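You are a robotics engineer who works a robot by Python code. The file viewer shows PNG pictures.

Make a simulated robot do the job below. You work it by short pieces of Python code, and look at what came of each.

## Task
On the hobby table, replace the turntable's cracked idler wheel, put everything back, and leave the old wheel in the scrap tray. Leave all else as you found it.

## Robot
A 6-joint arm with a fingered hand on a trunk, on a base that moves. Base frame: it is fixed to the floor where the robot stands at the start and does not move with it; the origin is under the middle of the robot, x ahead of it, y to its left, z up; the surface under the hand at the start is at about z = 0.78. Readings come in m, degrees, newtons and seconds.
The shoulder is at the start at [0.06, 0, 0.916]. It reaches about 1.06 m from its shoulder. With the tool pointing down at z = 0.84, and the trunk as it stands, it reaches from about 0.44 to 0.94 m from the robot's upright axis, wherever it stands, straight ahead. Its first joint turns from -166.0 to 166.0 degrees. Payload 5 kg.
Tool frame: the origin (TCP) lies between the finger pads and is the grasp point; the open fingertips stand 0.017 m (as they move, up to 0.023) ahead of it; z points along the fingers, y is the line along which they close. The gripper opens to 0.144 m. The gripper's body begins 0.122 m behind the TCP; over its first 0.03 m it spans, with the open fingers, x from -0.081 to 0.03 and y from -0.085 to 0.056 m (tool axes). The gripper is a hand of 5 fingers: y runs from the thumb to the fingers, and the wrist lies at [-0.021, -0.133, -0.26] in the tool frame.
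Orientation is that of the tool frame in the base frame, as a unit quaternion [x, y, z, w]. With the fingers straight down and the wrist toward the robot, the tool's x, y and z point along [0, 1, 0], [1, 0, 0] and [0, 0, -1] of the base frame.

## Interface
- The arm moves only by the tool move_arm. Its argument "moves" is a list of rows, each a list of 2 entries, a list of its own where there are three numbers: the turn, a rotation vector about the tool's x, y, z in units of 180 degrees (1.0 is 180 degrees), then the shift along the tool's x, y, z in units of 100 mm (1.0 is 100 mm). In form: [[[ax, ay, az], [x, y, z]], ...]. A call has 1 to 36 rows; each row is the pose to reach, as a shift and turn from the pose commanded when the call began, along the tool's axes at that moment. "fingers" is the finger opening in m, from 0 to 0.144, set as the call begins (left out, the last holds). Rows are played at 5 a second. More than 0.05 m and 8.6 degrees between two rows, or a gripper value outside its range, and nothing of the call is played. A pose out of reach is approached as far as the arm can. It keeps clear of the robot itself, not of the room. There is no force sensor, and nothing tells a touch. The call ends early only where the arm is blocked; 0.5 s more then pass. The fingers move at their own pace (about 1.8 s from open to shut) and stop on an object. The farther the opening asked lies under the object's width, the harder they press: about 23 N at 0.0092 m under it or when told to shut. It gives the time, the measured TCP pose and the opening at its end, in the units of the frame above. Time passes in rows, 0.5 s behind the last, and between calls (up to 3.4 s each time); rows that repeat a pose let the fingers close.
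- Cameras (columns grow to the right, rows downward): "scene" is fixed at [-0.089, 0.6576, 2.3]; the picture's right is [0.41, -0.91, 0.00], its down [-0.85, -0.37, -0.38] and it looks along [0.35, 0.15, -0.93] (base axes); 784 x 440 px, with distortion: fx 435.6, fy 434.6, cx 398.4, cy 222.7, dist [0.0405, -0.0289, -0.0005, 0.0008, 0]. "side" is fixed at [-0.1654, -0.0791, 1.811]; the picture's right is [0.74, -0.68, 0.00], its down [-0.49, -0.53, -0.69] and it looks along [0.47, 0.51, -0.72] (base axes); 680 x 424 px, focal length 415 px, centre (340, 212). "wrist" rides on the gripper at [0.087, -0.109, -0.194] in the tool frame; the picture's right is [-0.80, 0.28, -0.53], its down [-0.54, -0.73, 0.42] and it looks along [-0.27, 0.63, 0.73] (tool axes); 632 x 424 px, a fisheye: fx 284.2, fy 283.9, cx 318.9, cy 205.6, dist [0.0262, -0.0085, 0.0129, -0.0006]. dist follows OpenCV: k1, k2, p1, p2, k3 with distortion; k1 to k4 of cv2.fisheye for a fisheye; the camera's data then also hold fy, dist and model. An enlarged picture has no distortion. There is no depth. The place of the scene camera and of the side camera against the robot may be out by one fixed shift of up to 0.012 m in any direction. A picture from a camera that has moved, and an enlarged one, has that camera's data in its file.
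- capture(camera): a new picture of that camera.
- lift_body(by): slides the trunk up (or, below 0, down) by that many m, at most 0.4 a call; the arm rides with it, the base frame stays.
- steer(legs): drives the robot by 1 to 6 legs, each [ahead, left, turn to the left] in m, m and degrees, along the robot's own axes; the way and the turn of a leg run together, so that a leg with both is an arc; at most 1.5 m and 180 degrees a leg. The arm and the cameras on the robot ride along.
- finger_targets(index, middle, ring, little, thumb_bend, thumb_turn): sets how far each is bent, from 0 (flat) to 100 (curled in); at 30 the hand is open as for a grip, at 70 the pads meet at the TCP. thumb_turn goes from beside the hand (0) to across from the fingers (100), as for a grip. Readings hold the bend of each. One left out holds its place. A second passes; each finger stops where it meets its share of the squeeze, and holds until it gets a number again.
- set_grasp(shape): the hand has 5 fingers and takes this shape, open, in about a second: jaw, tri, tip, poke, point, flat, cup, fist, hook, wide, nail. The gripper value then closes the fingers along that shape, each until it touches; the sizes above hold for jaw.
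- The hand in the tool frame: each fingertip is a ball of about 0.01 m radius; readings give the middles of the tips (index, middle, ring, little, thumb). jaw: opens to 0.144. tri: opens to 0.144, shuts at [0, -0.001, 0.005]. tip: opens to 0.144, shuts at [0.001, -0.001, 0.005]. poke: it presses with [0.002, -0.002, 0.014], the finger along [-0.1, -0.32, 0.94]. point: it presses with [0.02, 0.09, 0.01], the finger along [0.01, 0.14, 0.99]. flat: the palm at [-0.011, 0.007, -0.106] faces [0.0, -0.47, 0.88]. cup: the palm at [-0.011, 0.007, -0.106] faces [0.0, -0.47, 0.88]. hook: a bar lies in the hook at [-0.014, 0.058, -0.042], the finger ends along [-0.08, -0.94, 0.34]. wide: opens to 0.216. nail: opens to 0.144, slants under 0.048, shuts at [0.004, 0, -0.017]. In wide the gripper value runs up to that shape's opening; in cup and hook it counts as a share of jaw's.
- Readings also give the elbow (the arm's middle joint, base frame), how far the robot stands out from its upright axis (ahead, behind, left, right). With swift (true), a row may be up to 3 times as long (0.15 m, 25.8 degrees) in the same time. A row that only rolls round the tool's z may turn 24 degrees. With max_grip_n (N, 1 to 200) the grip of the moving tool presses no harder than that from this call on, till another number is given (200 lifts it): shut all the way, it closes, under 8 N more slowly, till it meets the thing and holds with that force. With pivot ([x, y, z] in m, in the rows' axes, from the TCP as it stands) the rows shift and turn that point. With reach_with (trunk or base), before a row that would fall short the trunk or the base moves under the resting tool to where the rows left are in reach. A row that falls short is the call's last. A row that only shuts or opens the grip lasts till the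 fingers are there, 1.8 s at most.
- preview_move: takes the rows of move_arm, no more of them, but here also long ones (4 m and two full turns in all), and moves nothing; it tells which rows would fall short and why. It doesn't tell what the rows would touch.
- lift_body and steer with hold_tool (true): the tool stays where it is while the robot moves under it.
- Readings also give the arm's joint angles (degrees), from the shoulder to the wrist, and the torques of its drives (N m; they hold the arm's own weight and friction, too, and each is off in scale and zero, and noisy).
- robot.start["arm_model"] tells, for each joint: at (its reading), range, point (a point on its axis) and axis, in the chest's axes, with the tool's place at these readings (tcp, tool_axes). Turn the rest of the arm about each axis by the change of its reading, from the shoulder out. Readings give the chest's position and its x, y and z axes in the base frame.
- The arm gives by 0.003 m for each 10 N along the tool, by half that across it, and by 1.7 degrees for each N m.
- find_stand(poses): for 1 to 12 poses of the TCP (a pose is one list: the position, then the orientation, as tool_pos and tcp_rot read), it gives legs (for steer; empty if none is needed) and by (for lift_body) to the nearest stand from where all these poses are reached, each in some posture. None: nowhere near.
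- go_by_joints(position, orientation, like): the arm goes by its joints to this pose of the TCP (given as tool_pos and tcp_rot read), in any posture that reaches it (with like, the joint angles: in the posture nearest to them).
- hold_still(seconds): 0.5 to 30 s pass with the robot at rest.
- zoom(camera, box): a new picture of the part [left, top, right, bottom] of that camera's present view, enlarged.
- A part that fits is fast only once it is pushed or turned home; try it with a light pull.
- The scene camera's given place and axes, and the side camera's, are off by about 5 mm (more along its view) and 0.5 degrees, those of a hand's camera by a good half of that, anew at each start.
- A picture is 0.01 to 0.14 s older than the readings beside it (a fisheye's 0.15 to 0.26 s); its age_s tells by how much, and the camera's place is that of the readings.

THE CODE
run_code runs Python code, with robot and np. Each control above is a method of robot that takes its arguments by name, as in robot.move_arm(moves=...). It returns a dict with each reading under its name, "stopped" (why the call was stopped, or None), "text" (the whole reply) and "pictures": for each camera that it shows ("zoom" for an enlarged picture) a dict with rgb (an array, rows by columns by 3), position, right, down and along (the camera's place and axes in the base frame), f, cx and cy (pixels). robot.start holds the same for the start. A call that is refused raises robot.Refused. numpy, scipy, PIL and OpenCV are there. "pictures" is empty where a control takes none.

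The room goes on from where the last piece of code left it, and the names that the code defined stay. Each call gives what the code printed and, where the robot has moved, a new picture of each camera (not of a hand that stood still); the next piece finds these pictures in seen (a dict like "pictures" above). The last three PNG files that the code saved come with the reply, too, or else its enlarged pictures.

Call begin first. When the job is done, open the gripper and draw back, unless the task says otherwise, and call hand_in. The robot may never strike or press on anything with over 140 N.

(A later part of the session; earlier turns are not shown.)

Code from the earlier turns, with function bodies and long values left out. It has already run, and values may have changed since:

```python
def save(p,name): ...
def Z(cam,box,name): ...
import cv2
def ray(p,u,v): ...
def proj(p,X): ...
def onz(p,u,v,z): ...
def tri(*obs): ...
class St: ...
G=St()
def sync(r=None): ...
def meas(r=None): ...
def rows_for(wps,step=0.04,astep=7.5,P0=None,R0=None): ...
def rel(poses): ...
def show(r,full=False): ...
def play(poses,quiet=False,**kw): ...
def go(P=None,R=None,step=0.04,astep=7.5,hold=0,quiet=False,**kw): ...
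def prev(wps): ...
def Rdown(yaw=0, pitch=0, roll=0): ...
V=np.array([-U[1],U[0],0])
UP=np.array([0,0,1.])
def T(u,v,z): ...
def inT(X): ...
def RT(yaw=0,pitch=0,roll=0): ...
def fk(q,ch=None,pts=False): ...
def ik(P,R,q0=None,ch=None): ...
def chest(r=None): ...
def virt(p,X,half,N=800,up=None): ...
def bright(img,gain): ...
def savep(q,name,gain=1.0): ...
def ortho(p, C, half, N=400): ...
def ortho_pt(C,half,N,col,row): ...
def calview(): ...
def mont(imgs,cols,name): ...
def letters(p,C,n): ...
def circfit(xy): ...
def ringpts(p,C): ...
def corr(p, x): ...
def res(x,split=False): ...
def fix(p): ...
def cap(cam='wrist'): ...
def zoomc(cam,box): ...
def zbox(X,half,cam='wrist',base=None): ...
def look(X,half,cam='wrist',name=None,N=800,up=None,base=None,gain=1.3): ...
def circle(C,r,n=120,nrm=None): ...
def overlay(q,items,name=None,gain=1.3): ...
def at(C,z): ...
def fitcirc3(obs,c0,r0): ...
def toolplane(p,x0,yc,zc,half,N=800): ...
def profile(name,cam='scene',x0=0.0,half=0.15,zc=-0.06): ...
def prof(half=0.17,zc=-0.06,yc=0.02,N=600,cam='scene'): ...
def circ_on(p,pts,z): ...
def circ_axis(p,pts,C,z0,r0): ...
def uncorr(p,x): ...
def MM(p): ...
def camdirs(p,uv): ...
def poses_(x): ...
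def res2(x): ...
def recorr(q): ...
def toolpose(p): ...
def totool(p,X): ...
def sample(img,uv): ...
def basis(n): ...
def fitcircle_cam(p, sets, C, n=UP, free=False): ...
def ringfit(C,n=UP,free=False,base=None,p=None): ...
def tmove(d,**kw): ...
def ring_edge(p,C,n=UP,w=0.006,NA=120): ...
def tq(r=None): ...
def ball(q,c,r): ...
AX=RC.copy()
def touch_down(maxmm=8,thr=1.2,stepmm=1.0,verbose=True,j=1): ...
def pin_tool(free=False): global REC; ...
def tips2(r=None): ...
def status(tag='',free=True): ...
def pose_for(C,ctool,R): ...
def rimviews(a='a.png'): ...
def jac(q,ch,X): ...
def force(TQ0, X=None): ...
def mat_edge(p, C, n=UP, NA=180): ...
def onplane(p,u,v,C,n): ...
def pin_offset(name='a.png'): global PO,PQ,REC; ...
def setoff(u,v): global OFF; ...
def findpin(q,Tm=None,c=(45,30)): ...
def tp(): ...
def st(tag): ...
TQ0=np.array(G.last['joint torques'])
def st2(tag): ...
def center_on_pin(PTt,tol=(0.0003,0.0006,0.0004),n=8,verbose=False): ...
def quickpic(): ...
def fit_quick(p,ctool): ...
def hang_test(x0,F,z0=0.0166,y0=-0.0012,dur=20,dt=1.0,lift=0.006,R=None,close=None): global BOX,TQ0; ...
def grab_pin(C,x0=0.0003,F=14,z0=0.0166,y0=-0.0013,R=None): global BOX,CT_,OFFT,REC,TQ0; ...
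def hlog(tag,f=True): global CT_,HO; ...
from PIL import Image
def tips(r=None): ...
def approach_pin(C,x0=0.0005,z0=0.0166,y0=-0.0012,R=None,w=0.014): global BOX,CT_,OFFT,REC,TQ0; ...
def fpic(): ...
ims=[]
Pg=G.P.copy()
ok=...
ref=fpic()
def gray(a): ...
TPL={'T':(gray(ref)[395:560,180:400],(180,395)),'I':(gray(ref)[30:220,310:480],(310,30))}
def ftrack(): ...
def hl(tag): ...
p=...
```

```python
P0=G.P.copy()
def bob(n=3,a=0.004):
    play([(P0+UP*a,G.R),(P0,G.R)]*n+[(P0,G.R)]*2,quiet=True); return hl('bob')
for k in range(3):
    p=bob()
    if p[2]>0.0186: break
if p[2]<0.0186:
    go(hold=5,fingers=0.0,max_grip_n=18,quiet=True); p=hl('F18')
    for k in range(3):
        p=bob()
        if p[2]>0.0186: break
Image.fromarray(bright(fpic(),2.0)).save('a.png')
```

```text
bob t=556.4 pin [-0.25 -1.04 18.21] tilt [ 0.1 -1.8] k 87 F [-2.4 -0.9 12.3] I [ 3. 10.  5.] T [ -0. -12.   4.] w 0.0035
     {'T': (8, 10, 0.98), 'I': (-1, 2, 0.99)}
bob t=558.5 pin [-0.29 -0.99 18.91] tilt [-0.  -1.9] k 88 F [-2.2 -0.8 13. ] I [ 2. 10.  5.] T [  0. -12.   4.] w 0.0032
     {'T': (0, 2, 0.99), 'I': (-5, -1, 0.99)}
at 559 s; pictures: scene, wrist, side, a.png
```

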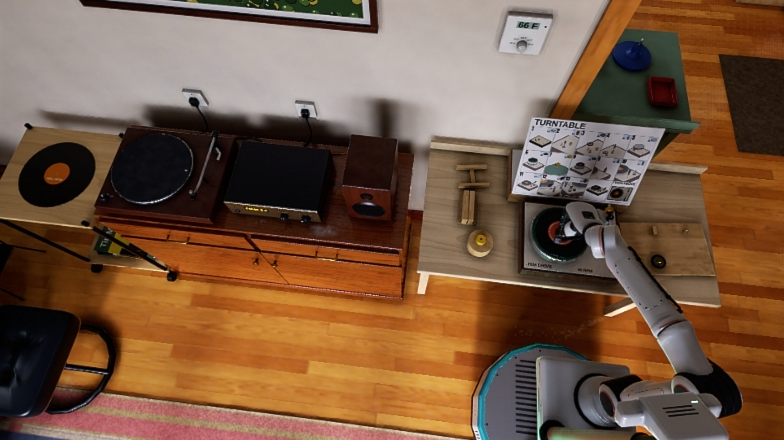

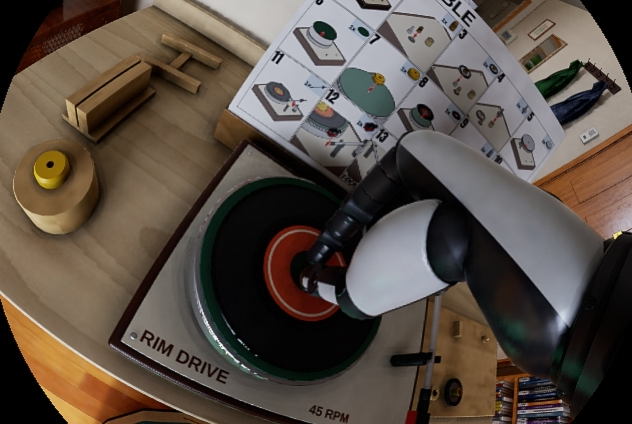

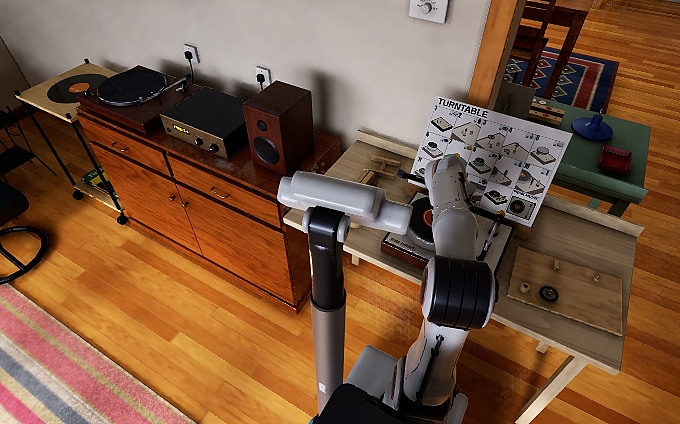

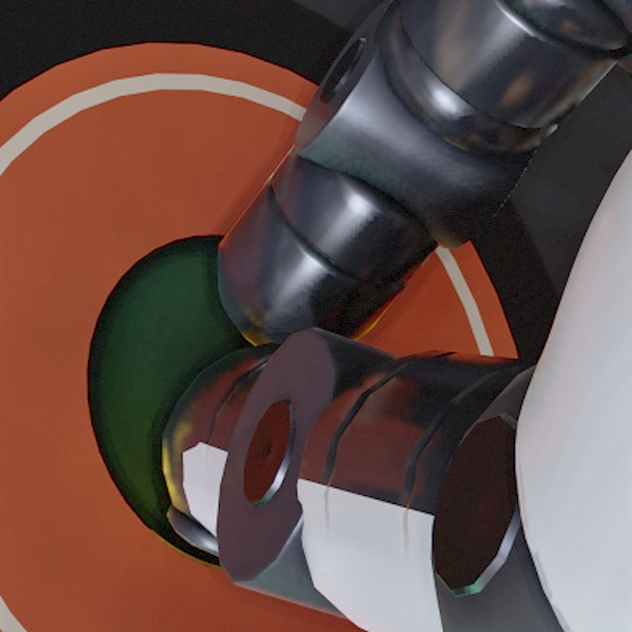

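```python
for i in range(10):
    go(G.P-UP*0.001,hold=1,quiet=True); p=hlog(f'dn{i+1} z={G.P[2]:.4f} ring={HO["c"][2]:.4f}')
    if p[2]<0.0166: break
print(ftrack())
Image.fromarray(bright(fpic(),2.0)).save('a.png')
```

```text
dn1 z=0.9057 ring=0.8850 t=559.0 pin [-0.32 -0.87 19.14] tilt [ 0.1 -2. ] k 87 F [-0.7 -0.4 11.2] I [ 2. 10.  6.] T [  0. -12.   4.] w 0.0032
dn2 z=0.9047 ring=0.8841 t=559.5 pin [-0.31 -0.84 19.17] tilt [-0.  -2.2] k 88 F [-0.8 -0.7 11.1] I [ 2. 10.  6.] T [  0. -12.   4.] w 0.0032
dn3 z=0.9037 ring=0.8833 t=560.1 pin [-0.29 -0.8  19.1 ] tilt [-0.1 -2.1] k 88 F [-0.2 -0.5  9. ] I [ 2. 10.  6.] T [  0. -12.   4.] w 0.0032
dn4 z=0.9027 ring=0.8829 t=560.6 pin [-0.34 -0.85 18.89] tilt [ 0.1 -1.7] k 87 F [-0.9 -1.2  6.6] I [ 2. 10.  6.] T [  0. -12.   4.] w 0.0032
dn5 z=0.9017 ring=0.8830 t=561.1 pin [-0.39 -0.84 18.66] tilt [ 0.  -1.3] k 87 F [-0.7 -1.8  3.1] I [ 2. 10.  6.] T [  1. -12.   4.] w 0.0033
dn6 z=0.9007 ring=0.8832 t=561.9 pin [-0.58 -0.82 18.19] tilt [ 0.  -0.2] k 86 F [-1.1 -2.4  0.5] I [ 2. 11.  6.] T [  1. -12.   4.] w 0.0031
dn7 z=0.8997 ring=0.8836 t=562.8 pin [-0.68 -1.09 18.12] tilt [-0.  -0.1] k 88 F [ 0.2 -1.2 -3.3] I [ 2. 10.  7.] T [  1. -12.   4.] w 0.0031
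dn8 z=0.8987 ring=0.8834 t=563.3 pin [-0.69 -1.05 17.93] tilt [ 0.1 -0.1] k 85 F [-0.9 -1.4 -5.4] I [ 2. 10.  5.] T [  1. -12.   4.] w 0.0032
dn9 z=0.8977 ring=0.8830 t=563.8 pin [-0.9  -1.17 17.48] tilt [ 0.1 -0.1] k 85 F [-0.  -1.2 -6.7] I [ 2. 10.  5.] T [  1. -12.   4.] w 0.0033
dn10 z=0.8967 ring=0.8832 t=564.3 pin [-0.86 -1.3  17.3 ] tilt [ 0.1 -0.1] k 85 F [ 1.1 -2.7 -9.3] I [ 2. 10.  5.] T [  1. -12.   4.] w 0.0033
{'T': (-5, -1, 1.0), 'I': (-2, 2, 1.0)}
at 564 s; pictures: scene, wrist, side, a.png
```

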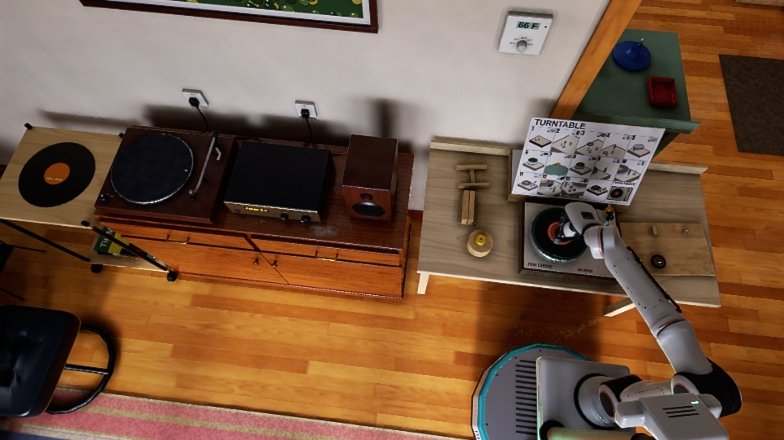

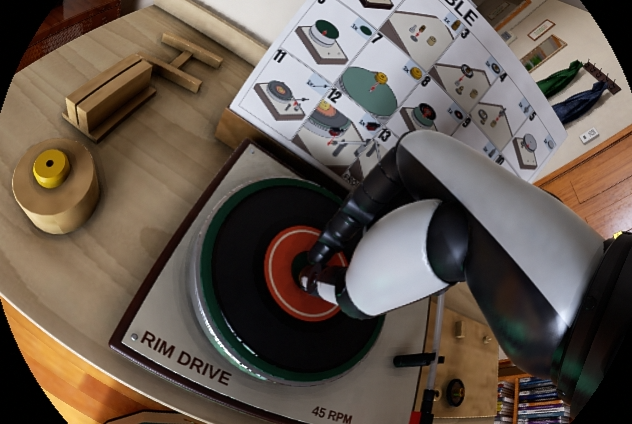

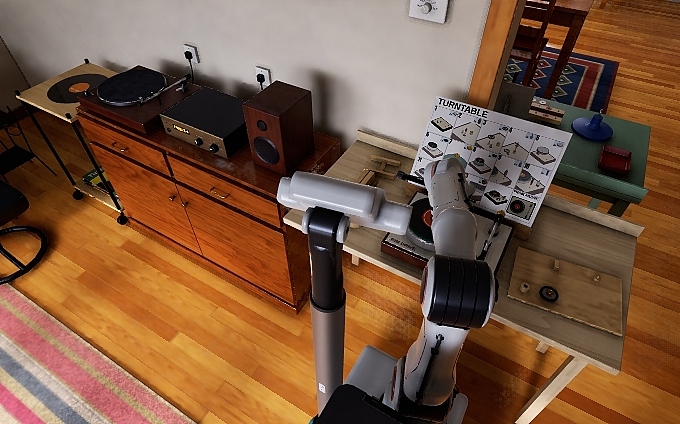

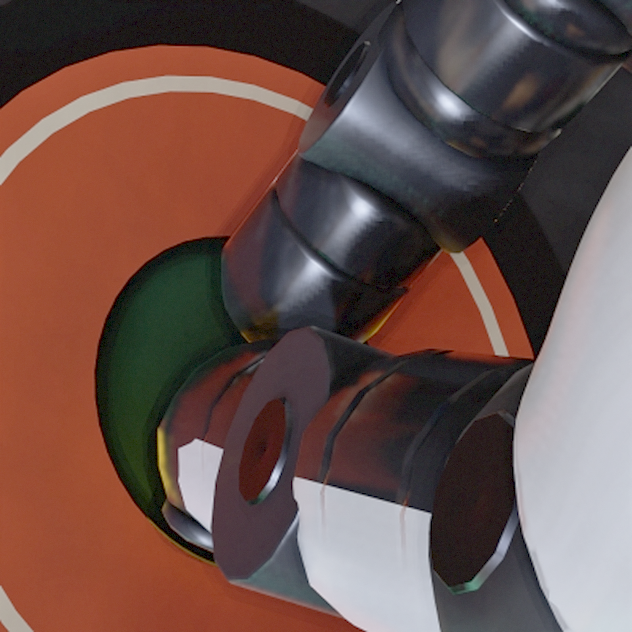

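```python
for i in range(6):
    go(G.P-UP*0.001,hold=2,quiet=True); p=hlog(f'dn{i+1} z={G.P[2]:.4f} ring={HO["c"][2]:.4f}')
    if p[2]<0.0148 or force(TQ0)[2]<-20: break
print(ftrack())
Image.fromarray(bright(fpic(),2.0)).save('a.png')
```

```text
dn1 z=0.8957 ring=0.8833 t=565.0 pin [-0.86 -1.16 17.01] tilt [ 0.  -0.2] k 85 F [ -0.7  -1.9 -11.2] I [ 2. 10.  5.] T [  1. -12.   4.] w 0.0033
dn2 z=0.8947 ring=0.8831 t=565.7 pin [-0.72 -1.43 16.74] tilt [ 0.1 -0.2] k 85 F [  1.6  -2.9 -13.7] I [ 2. 10.  5.] T [  1. -12.   4.] w 0.0034
dn3 z=0.8937 ring=0.8832 t=566.4 pin [-0.97 -1.36 16.4 ] tilt [ 0.1 -0.2] k 86 F [  0.2  -1.8 -15.8] I [ 2. 10.  5.] T [  1. -12.   4.] w 0.0032
dn4 z=0.8927 ring=0.8834 t=567.1 pin [-0.79 -1.7  16.16] tilt [ 0.1 -0.2] k 86 F [  2.8  -2.4 -17.4] I [ 2. 10.  5.] T [  1. -12.   4.] w 0.0032
dn5 z=0.8917 ring=0.8834 t=567.8 pin [-0.84 -1.78 15.75] tilt [ 0.1 -0.2] k 86 F [  1.8  -3.7 -18.7] I [ 2. 10.  5.] T [  1. -12.   4.] w 0.0032
dn6 z=0.8907 ring=0.8834 t=568.6 pin [-1.55 -1.7  14.31] tilt [ 0.  -0.1] k 85 F [  2.6  -3.2 -17.8] I [3. 8. 4.] T [  1. -12.   3.] w 0.0047
{'T': (-8, -2, 0.99), 'I': (-1, 3, 0.98)}
at 569 s; pictures: scene, wrist, side, a.png
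```

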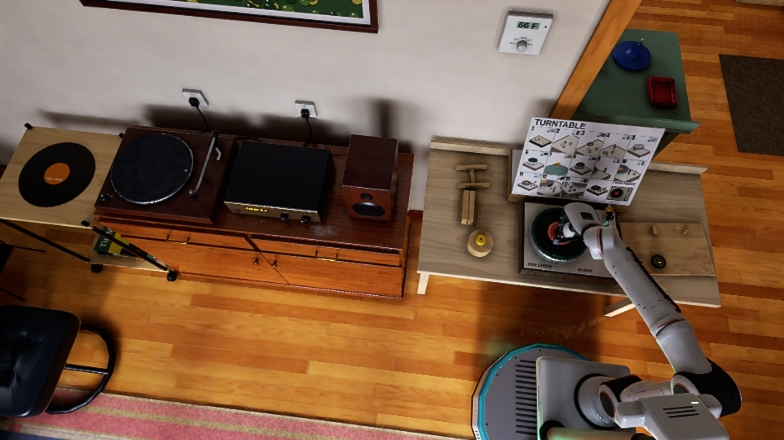

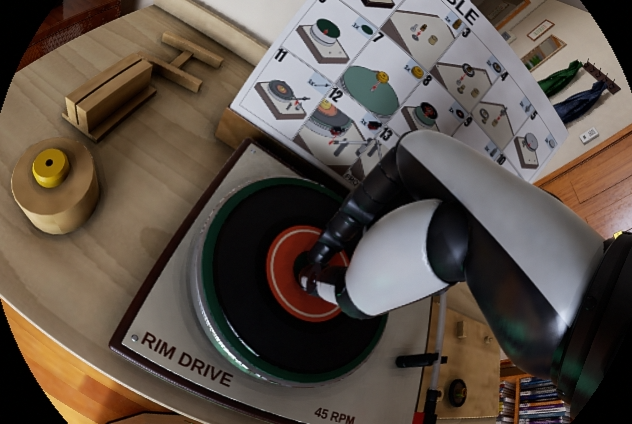

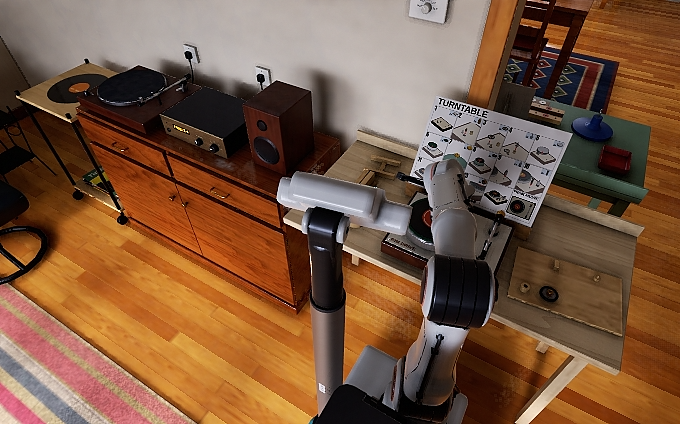

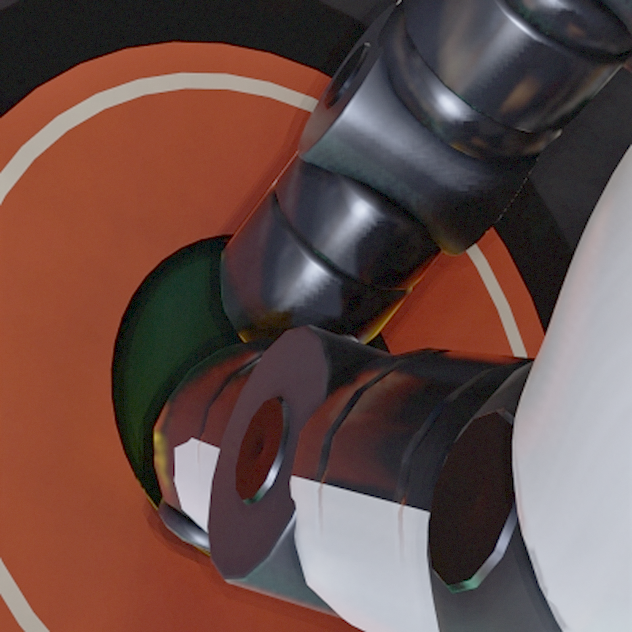

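```python
for i in range(8):
    go(G.P+UP*0.001,hold=1,quiet=True); f=force(TQ0)
    if f[2]>-1.0: break
p=hl('unloaded')
tmove([p[0]-0.0003,0,0],hold=2,quiet=True); p=hl('recentred')
go(hold=5,fingers=0.0,max_grip_n=17,quiet=True); p=hl('F17')
go(hold=5,fingers=0.0,max_grip_n=19,quiet=True); p=hl('F19')
G.last=robot.hold_still(seconds=2); p=hl('wait')
Image.fromarray(bright(fpic(),2.0)).save('a.png')
```

```text
unloaded t=572.5 pin [-1.14 -1.02 14.79] tilt [ 0.1 -1.4] k 85 F [-1.  -3.5 -0. ] I [ 3. 10.  5.] T [  1. -11.   3.] w 0.0054
     {'T': (-7, -1, 0.97), 'I': (-6, -4, 0.97)}
recentred t=573.2 pin [-0.55 -0.62 15.21] tilt [-0.6 -2.9] k 85 F [-2.4 -4.7 -0.5] I [ 3. 10.  5.] T [  1. -11.   3.] w 0.0054
     {'T': (-7, -2, 0.97), 'I': (-6, -6, 0.97)}
F17 t=574.5 pin [-1.12 -0.92 15.26] tilt [-0.1 -3.1] k 86 F [-2.4 -5.9 -1.7] I [ 2. 10.  5.] T [  1. -11.   5.] w 0.0029
     {'T': (-6, -6, 1.0), 'I': (-4, 3, 0.98)}
F19 t=575.8 pin [-1.39 -0.86 15.21] tilt [ 0.  -3.2] k 87 F [-2.2 -6.6 -1.7] I [ 2. 10.  5.] T [  1. -11.   5.] w 0.0028
     {'T': (-3, -7, 1.0), 'I': (-2, 4, 0.98)}
wait t=577.8 pin [-1.36 -0.72 15.18] tilt [ 0.1 -3.1] k 85 F [-2.1 -6.7 -1.4] I [2. 9. 5.] T [  1. -11.   5.] w 0.0031
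     {'T': (-1, -6, 1.0), 'I': (-7, 1, 0.98)}
at 578 s; pictures: scene, wrist, side, a.png
```

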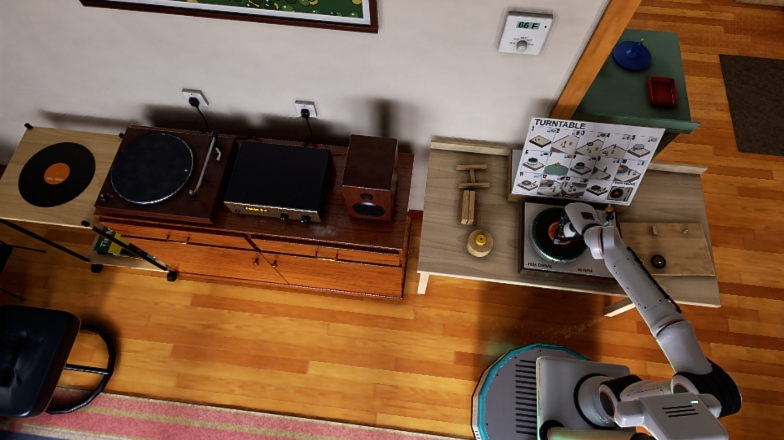

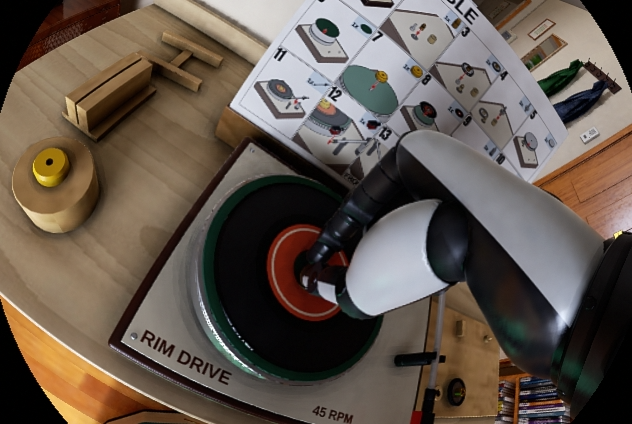

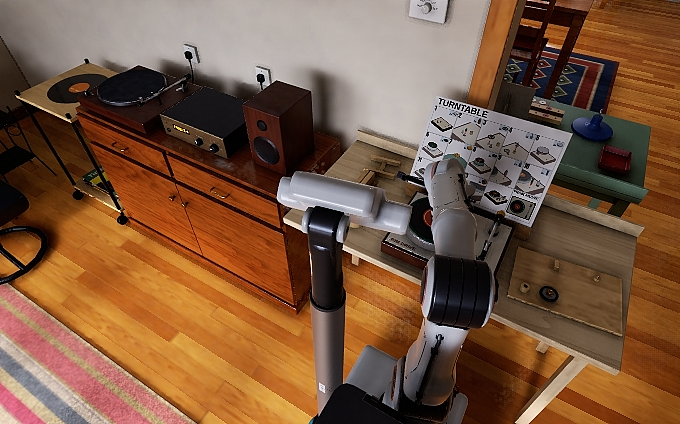

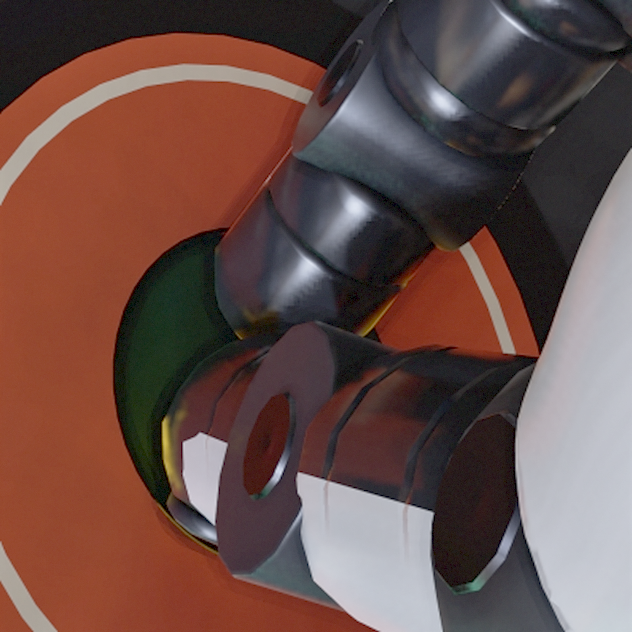

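```python
def release_pin(up=0.003):
    go(hold=3,fingers=0.0,max_grip_n=2,quiet=True); hlog('F2')
    go(G.P+UP*up,step=0.0015,hold=1,quiet=True); hlog('slid')
    go(hold=3,fingers=0.011,quiet=True)
    go(G.P+UP*0.025,step=0.008,hold=1,quiet=True)
tmove([-0.0015,0,0],hold=1,quiet=True)
release_pin()
go(at(AX,0.95)-V*0.025,hold=3,quiet=True)
REC=AX.copy(); pin_offset()
```

```text
F2 t=579.9 pin [ 0.03 -0.11 15.58] tilt [ 0.1 -3.1] k 85 F [-1.3 -5.9 -2.3] I [ 2. 12.  6.] T [  1. -12.   4.] w 0.0031
slid t=580.7 pin [ 1.3 -0.3 16.5] tilt [-0.8 -2.6] k 86 F [-2.3 -3.2  3.4] I [ 2. 12.  6.] T [ -0. -13.   4.] w 0.0045
ring [0.7036 0.1593 0.8832] tool [23.8775 -1.9646 66.0201] tilt [ 0.0918 -0.1165]
at 585 s; pictures: scene, wrist, side, a.png
```

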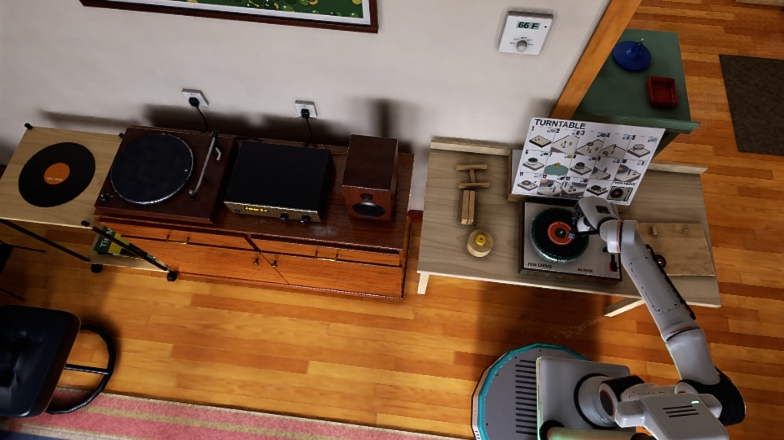

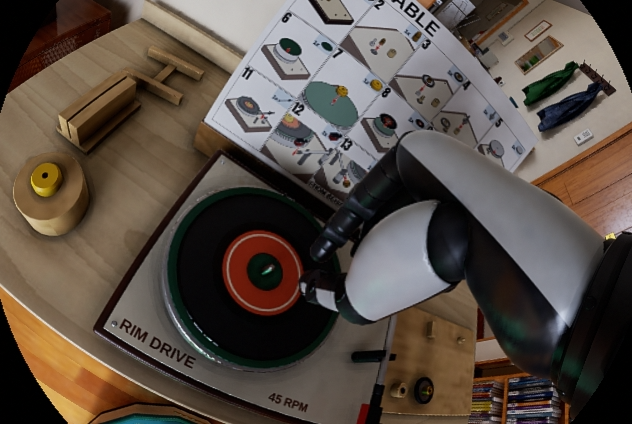

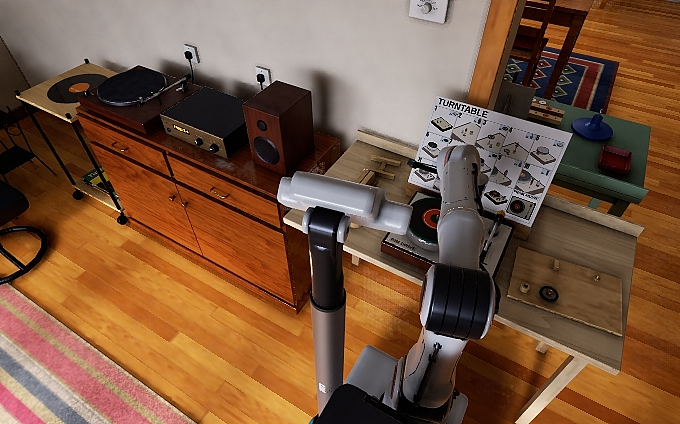

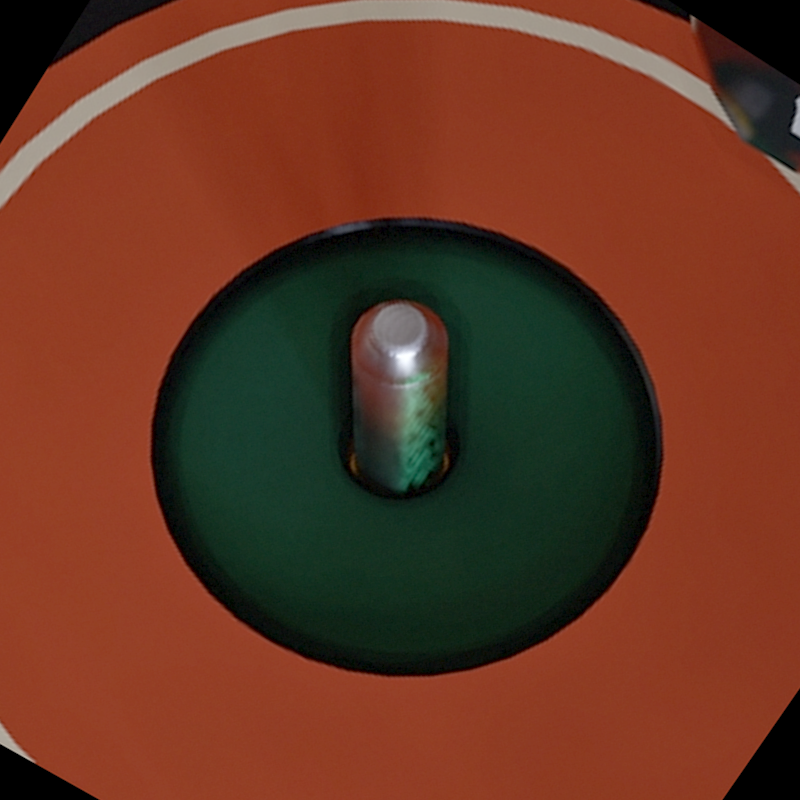

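```python
setoff(399,326)
def grip_ramp(C,x0,Fs=(3,9,13,17),z0=0.0161,y0=-0.0010,R=None):
    o=approach_pin(C,x0=x0,z0=z0,y0=y0,w=0.012,R=R)
    for F in Fs:
        go(hold=4,fingers=0.0,max_grip_n=F,quiet=True); p=hlog(f'F{F}'); print('    ',ftrack())
    return p
def hang(n=7,lim=0.0184):
    for i in range(n):
        go(G.P+UP*0.001,hold=0,quiet=True); p=hlog(f'up{i+1}')
        if p[2]>lim: return False
    G.last=robot.hold_still(seconds=2); p=hl('hold')
    return p[2]<lim
p=grip_ramp(AX,0.0014)
Pg=G.P.copy()
if hang():
    P0=G.P.copy()
    for k in range(3):
        p=bob()
        if p[2]>0.0184: break
Image.fromarray(bright(fpic(),2.0)).save('a.png')
```

```text
pin-ring mm [0.4682 0.4387 0.    ]
start [ 1.35 -1.32 16.25]
F3 t=589.0 pin [ 1.31 -1.26 16.2 ] tilt [ 0. -0.] k 87 F [ 0.2  0.  -0.1] I [ 2. 12.  4.] T [  0. -14.   5.] w 0.0107
     {'T': (-8, 27, 0.96), 'I': (12, -23, 0.96)}
F9 t=590.1 pin [ 1.39 -1.14 16.17] tilt [ 0. -0.] k 87 F [ 0.5 -0.  -0.7] I [ 3. 10.  5.] T [ -1. -12.   4.] w 0.0062
     {'T': (-4, 11, 0.98), 'I': (7, -14, 0.97)}
F13 t=591.2 pin [ 1.29 -1.28 16.48] tilt [ 0. -0.] k 87 F [ 0.3  0.  -1.2] I [ 3. 10.  5.] T [ -1. -12.   4.] w 0.0056
     {'T': (-2, 9, 0.99), 'I': (3, -6, 0.99)}
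F17 t=592.3 pin [ 1.34 -1.23 16.39] tilt [ 0.1 -0. ] k 86 F [ 0.6  0.2 -1.1] I [ 3. 10.  5.] T [ -1. -12.   4.] w 0.0056
     {'T': (-1, 5, 0.99), 'I': (3, -6, 0.99)}
up1 t=592.8 pin [ 1.34 -1.25 16.39] tilt [ 0.1 -0. ] k 86 F [-0.  -0.6  1.7] I [ 3. 10.  5.] T [ -1. -12.   4.] w 0.0055
up2 t=593.2 pin [ 1.39 -1.09 16.65] tilt [ 0.1 -0. ] k 86 F [-0.7 -0.4  4.9] I [ 2. 10.  5.] T [ -1. -12.   4.] w 0.0051
up3 t=593.6 pin [ 1.43 -0.97 16.94] tilt [ 0. -0.] k 88 F [-2.2 -0.8  7.3] I [ 2. 10.  5.] T [ -1. -12.   4.] w 0.005
up4 t=594.0 pin [ 1.42 -0.89 17.12] tilt [ 0.1 -0. ] k 88 F [-1.4 -0.5  9.3] I [ 2. 10.  5.] T [ -1. -12.   4.] w 0.0051
up5 t=594.7 pin [ 1.51 -0.91 17.4 ] tilt [ 0.1 -0.7] k 87 F [-1.3 -0.1 10.6] I [ 2. 10.  5.] T [ -1. -12.   4.] w 0.005
up6 t=595.1 pin [ 1.59 -1.02 17.43] tilt [-0.  -0.3] k 87 F [-2.3 -0.6 11.8] I [ 2. 10.  5.] T [  0. -12.   4.] w 0.0054
up7 t=595.6 pin [ 1.62 -1.05 17.43] tilt [ 0.1 -0.3] k 87 F [-2.1 -0.5 11. ] I [ 2. 10.  5.] T [  0. -12.   4.] w 0.0054
hold t=597.6 pin [ 1.62 -1.06 17.43] tilt [ 0.1 -0.3] k 87 F [-1.5 -0.2 10. ] I [ 2. 10.  5.] T [  0. -12.   4.] w 0.0054
     {'T': (-4, 2, 0.99), 'I': (4, -6, 0.99)}
bob t=599.3 pin [ 1.49 -1.2  17.42] tilt [0.4 0.4] k 87 F [-1.6 -0.2 10.8] I [ 2. 10.  5.] T [  0. -12.   4.] w 0.0054
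     {'T': (-4, 2, 0.99), 'I': (4, -6, 0.99)}
bob t=601.0 pin [ 1.6  -1.18 17.58] tilt [0.3 0.1] k 87 F [-1.8 -0.5 11.2] I [ 2. 10.  5.] T [  0. -12.   4.] w 0.0054
     {'T': (-4, 2, 0.99), 'I': (4, -6, 0.99)}
bob t=602.7 pin [ 1.7  -1.16 17.74] tilt [ 0.2 -0.1] k 87 F [-2.  -0.3 11.7] I [ 2. 10.  5.] T [  0. -12.   4.] w 0.0054
     {'T': (-4, 2, 0.99), 'I': (4, -6, 0.98)}
at 603 s; pictures: scene, wrist, side, a.png
```

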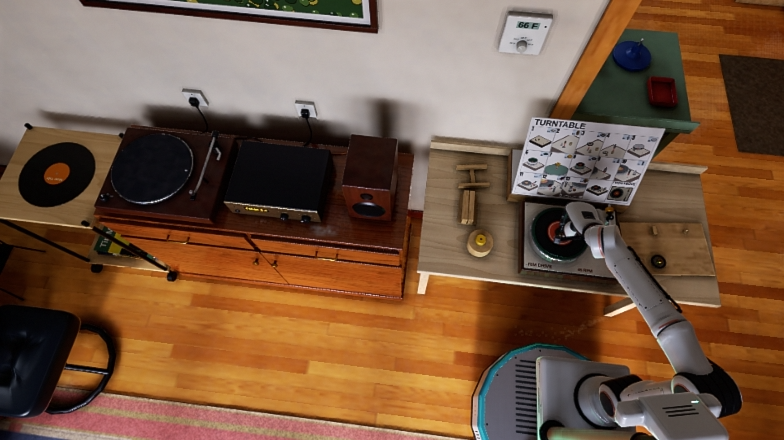

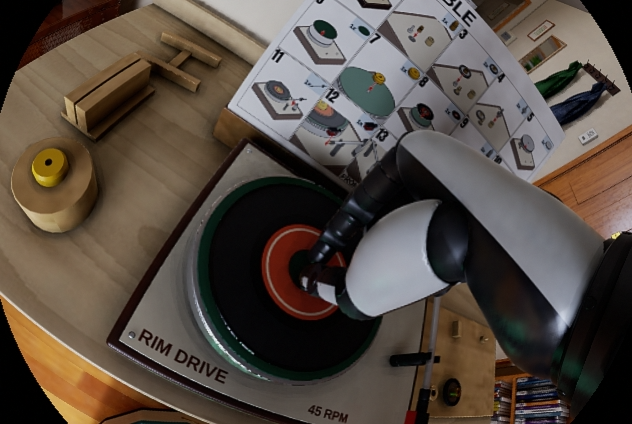

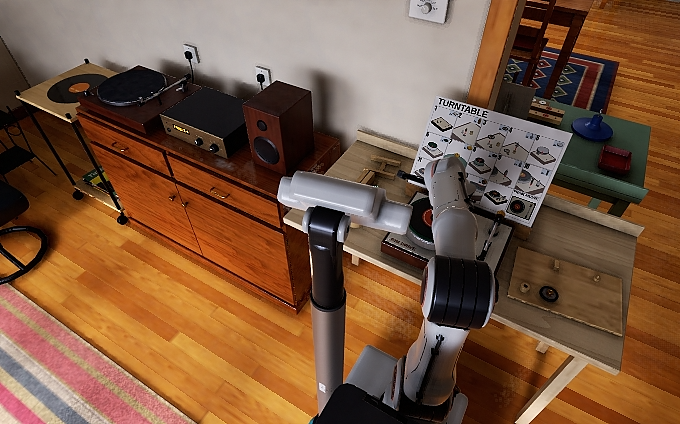

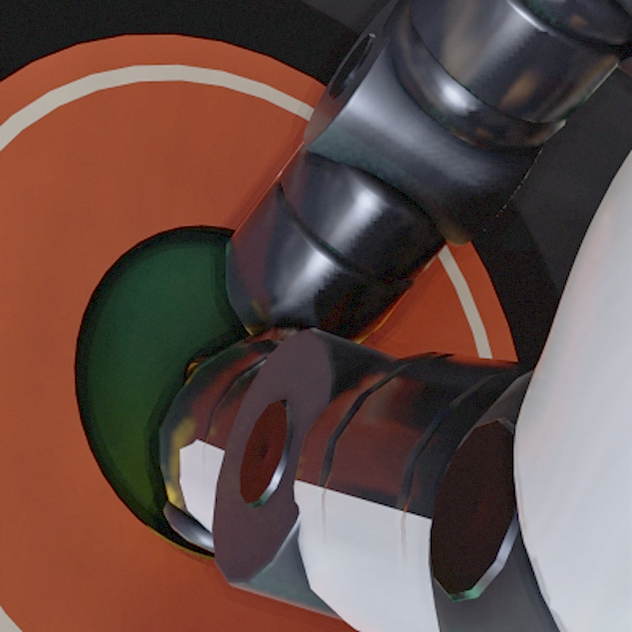

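```python
go(hold=5,fingers=0.0,max_grip_n=20,quiet=True); p=hl('F20')
G.last=robot.hold_still(seconds=3); p=hl('hold')
for k in range(4):
    p=bob()
    if p[2]>0.0186: break
G.last=robot.hold_still(seconds=5); p=hl('hold')
Image.fromarray(bright(fpic(),2.0)).save('a.png')
```

```text
F20 t=604.0 pin [ 1.64 -1.16 17.93] tilt [ 0.2 -0.2] k 87 F [-1.3 -0.3 10.5] I [ 2. 10.  5.] T [  0. -12.   4.] w 0.0051
     {'T': (-3, 1, 1.0), 'I': (3, -5, 0.95)}
hold t=607.0 pin [ 1.65 -1.15 17.93] tilt [ 0.2 -0.2] k 87 F [-1.3 -0.2 10.5] I [ 2. 10.  5.] T [  0. -12.   4.] w 0.0051
     {'T': (-3, 1, 1.0), 'I': (3, -5, 0.99)}
bob t=608.7 pin [ 1.52 -1.13 18.08] tilt [0.2 0.4] k 87 F [-1.7 -0.6 11.1] I [ 2. 10.  5.] T [  0. -12.   4.] w 0.0051
     {'T': (-4, 1, 1.0), 'I': (3, -5, 0.99)}
bob t=610.4 pin [ 1.72 -1.18 18.14] tilt [ 0.1 -0.4] k 88 F [-2.2 -0.3 11.3] I [ 2. 10.  5.] T [  0. -12.   4.] w 0.0051
     {'T': (-3, 1, 1.0), 'I': (3, -5, 0.99)}
bob t=612.1 pin [ 1.57 -1.22 18.2 ] tilt [0.1 0.3] k 87 F [-2.  -0.2 11.5] I [ 2. 10.  5.] T [  0. -12.   4.] w 0.0051
     {'T': (-3, 1, 1.0), 'I': (3, -5, 0.99)}
bob t=613.9 pin [ 1.61 -1.51 18.34] tilt [1.1 0.2] k 88 F [-1.4 -0.3 10.8] I [ 2. 10.  5.] T [  0. -12.   4.] w 0.0051
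     {'T': (-3, 1, 1.0), 'I': (3, -5, 0.98)}
hold t=618.9 pin [ 1.61 -1.37 18.34] tilt [0.6 0. ] k 88 F [-1.  -0.2 10.6] I [ 2. 10.  5.] T [  0. -12.   4.] w 0.0051
     {'T': (-3, 1, 1.0), 'I': (3, -5, 0.98)}
at 619 s; pictures: scene, wrist, side, a.png
```

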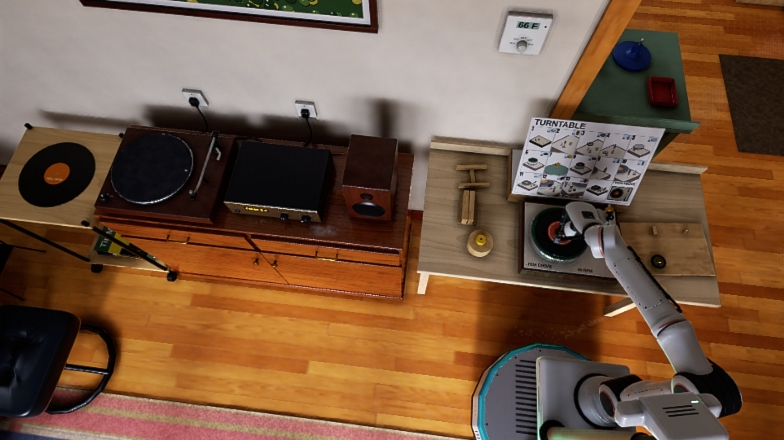

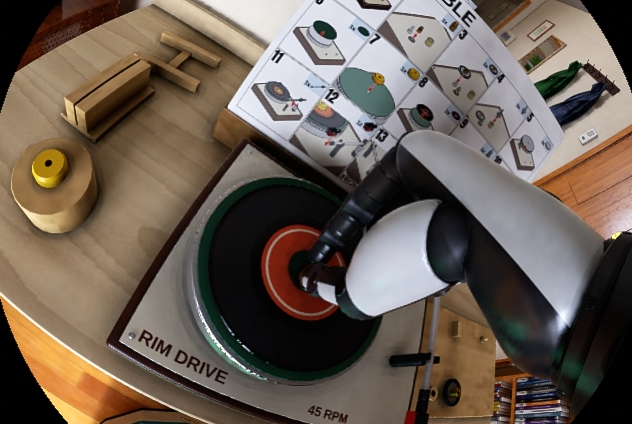

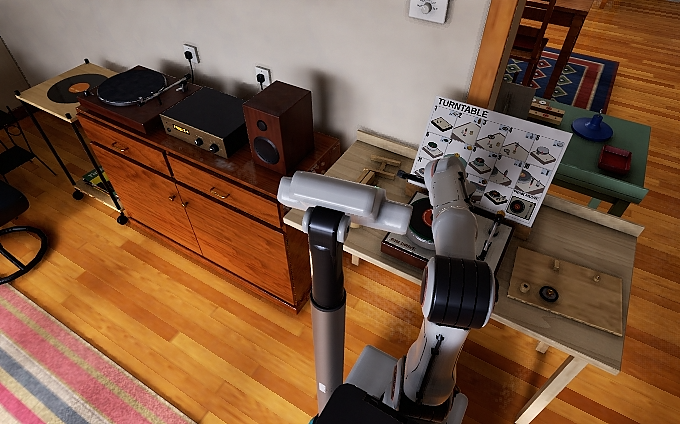

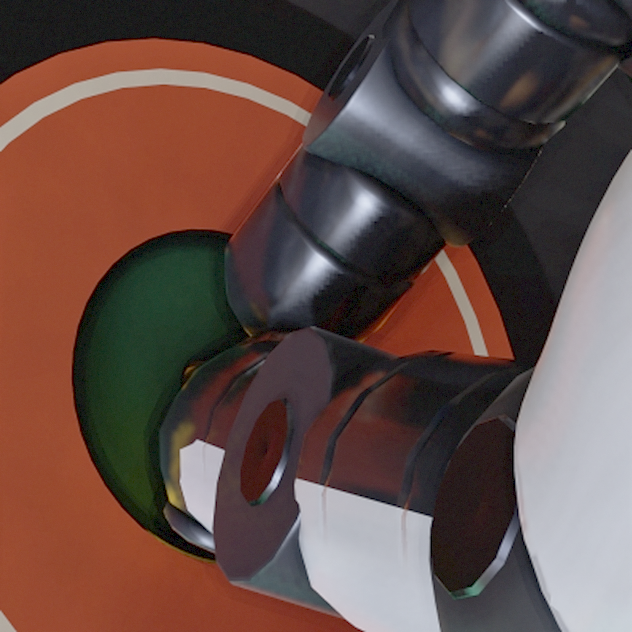

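```python
for i in range(9):
    go(G.P-UP*0.001,hold=0,quiet=True); f=force(TQ0)
    if f[2]<1.0: break
hlog('down')
go(hold=3,fingers=0.011,quiet=True)
go(G.P+UP*0.03,step=0.008,hold=1,quiet=True)
go(T(0.70,0.02,1.02),RT(0,-10),hold=3,quiet=True)
p=cap(); Image.fromarray(p['rgb']).resize((1264,848)).save('a.png')
```

```text
down t=621.7 pin [ 1.63 -1.35 17.75] tilt [ 0.2 -0. ] k 87 F [ 1.5  0.1 -0.9] I [ 2. 10.  5.] T [  0. -12.   4.] w 0.005
at 627 s; pictures: scene, wrist, side, a.png
```

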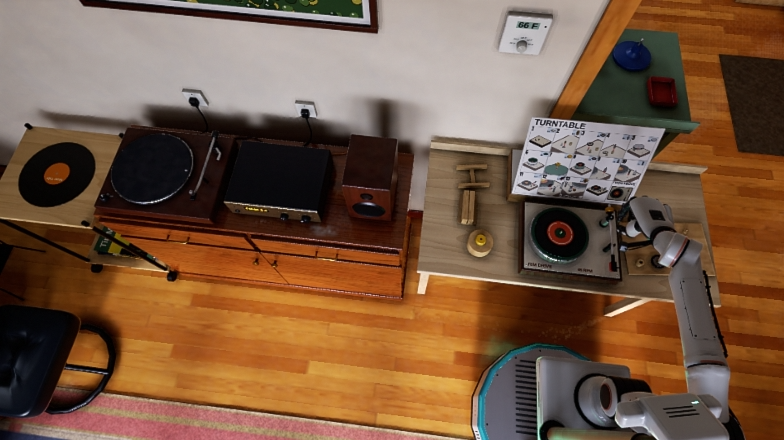

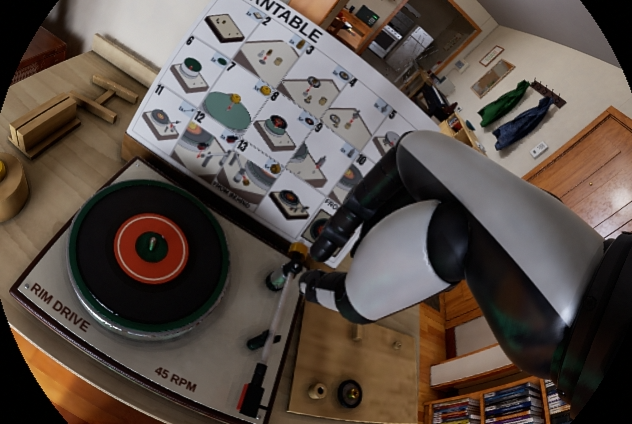

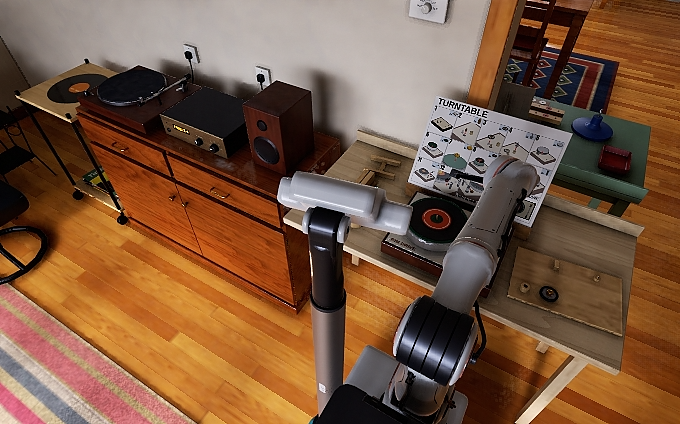

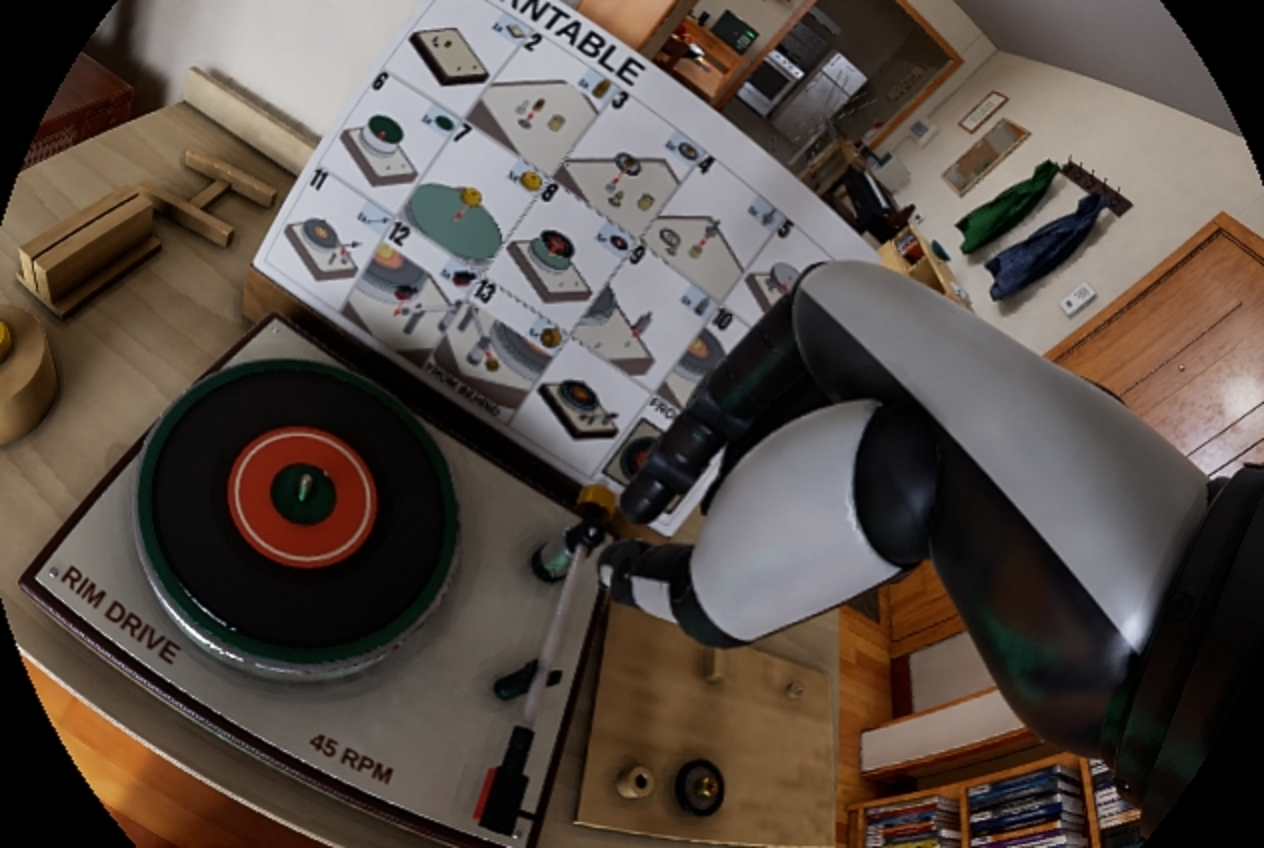

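```python
z4=zoomc('wrist',[315,75,400,160]); Image.fromarray(bright(z4['rgb'],1.3)).resize((1264,1264),Image.BICUBIC).save('a.png')
z4s=zoomc('side',[500,118,560,162]); Image.fromarray(bright(z4s['rgb'],1.5)).resize((z4s['rgb'].shape[1]*2,z4s['rgb'].shape[0]*2),Image.BICUBIC).save('b.png')
print(z4['rgb'].shape,z4s['rgb'].shape)
```

```text
(632, 632, 3) (424, 680, 3)
at 627 s; pictures: a.png, b.png
```

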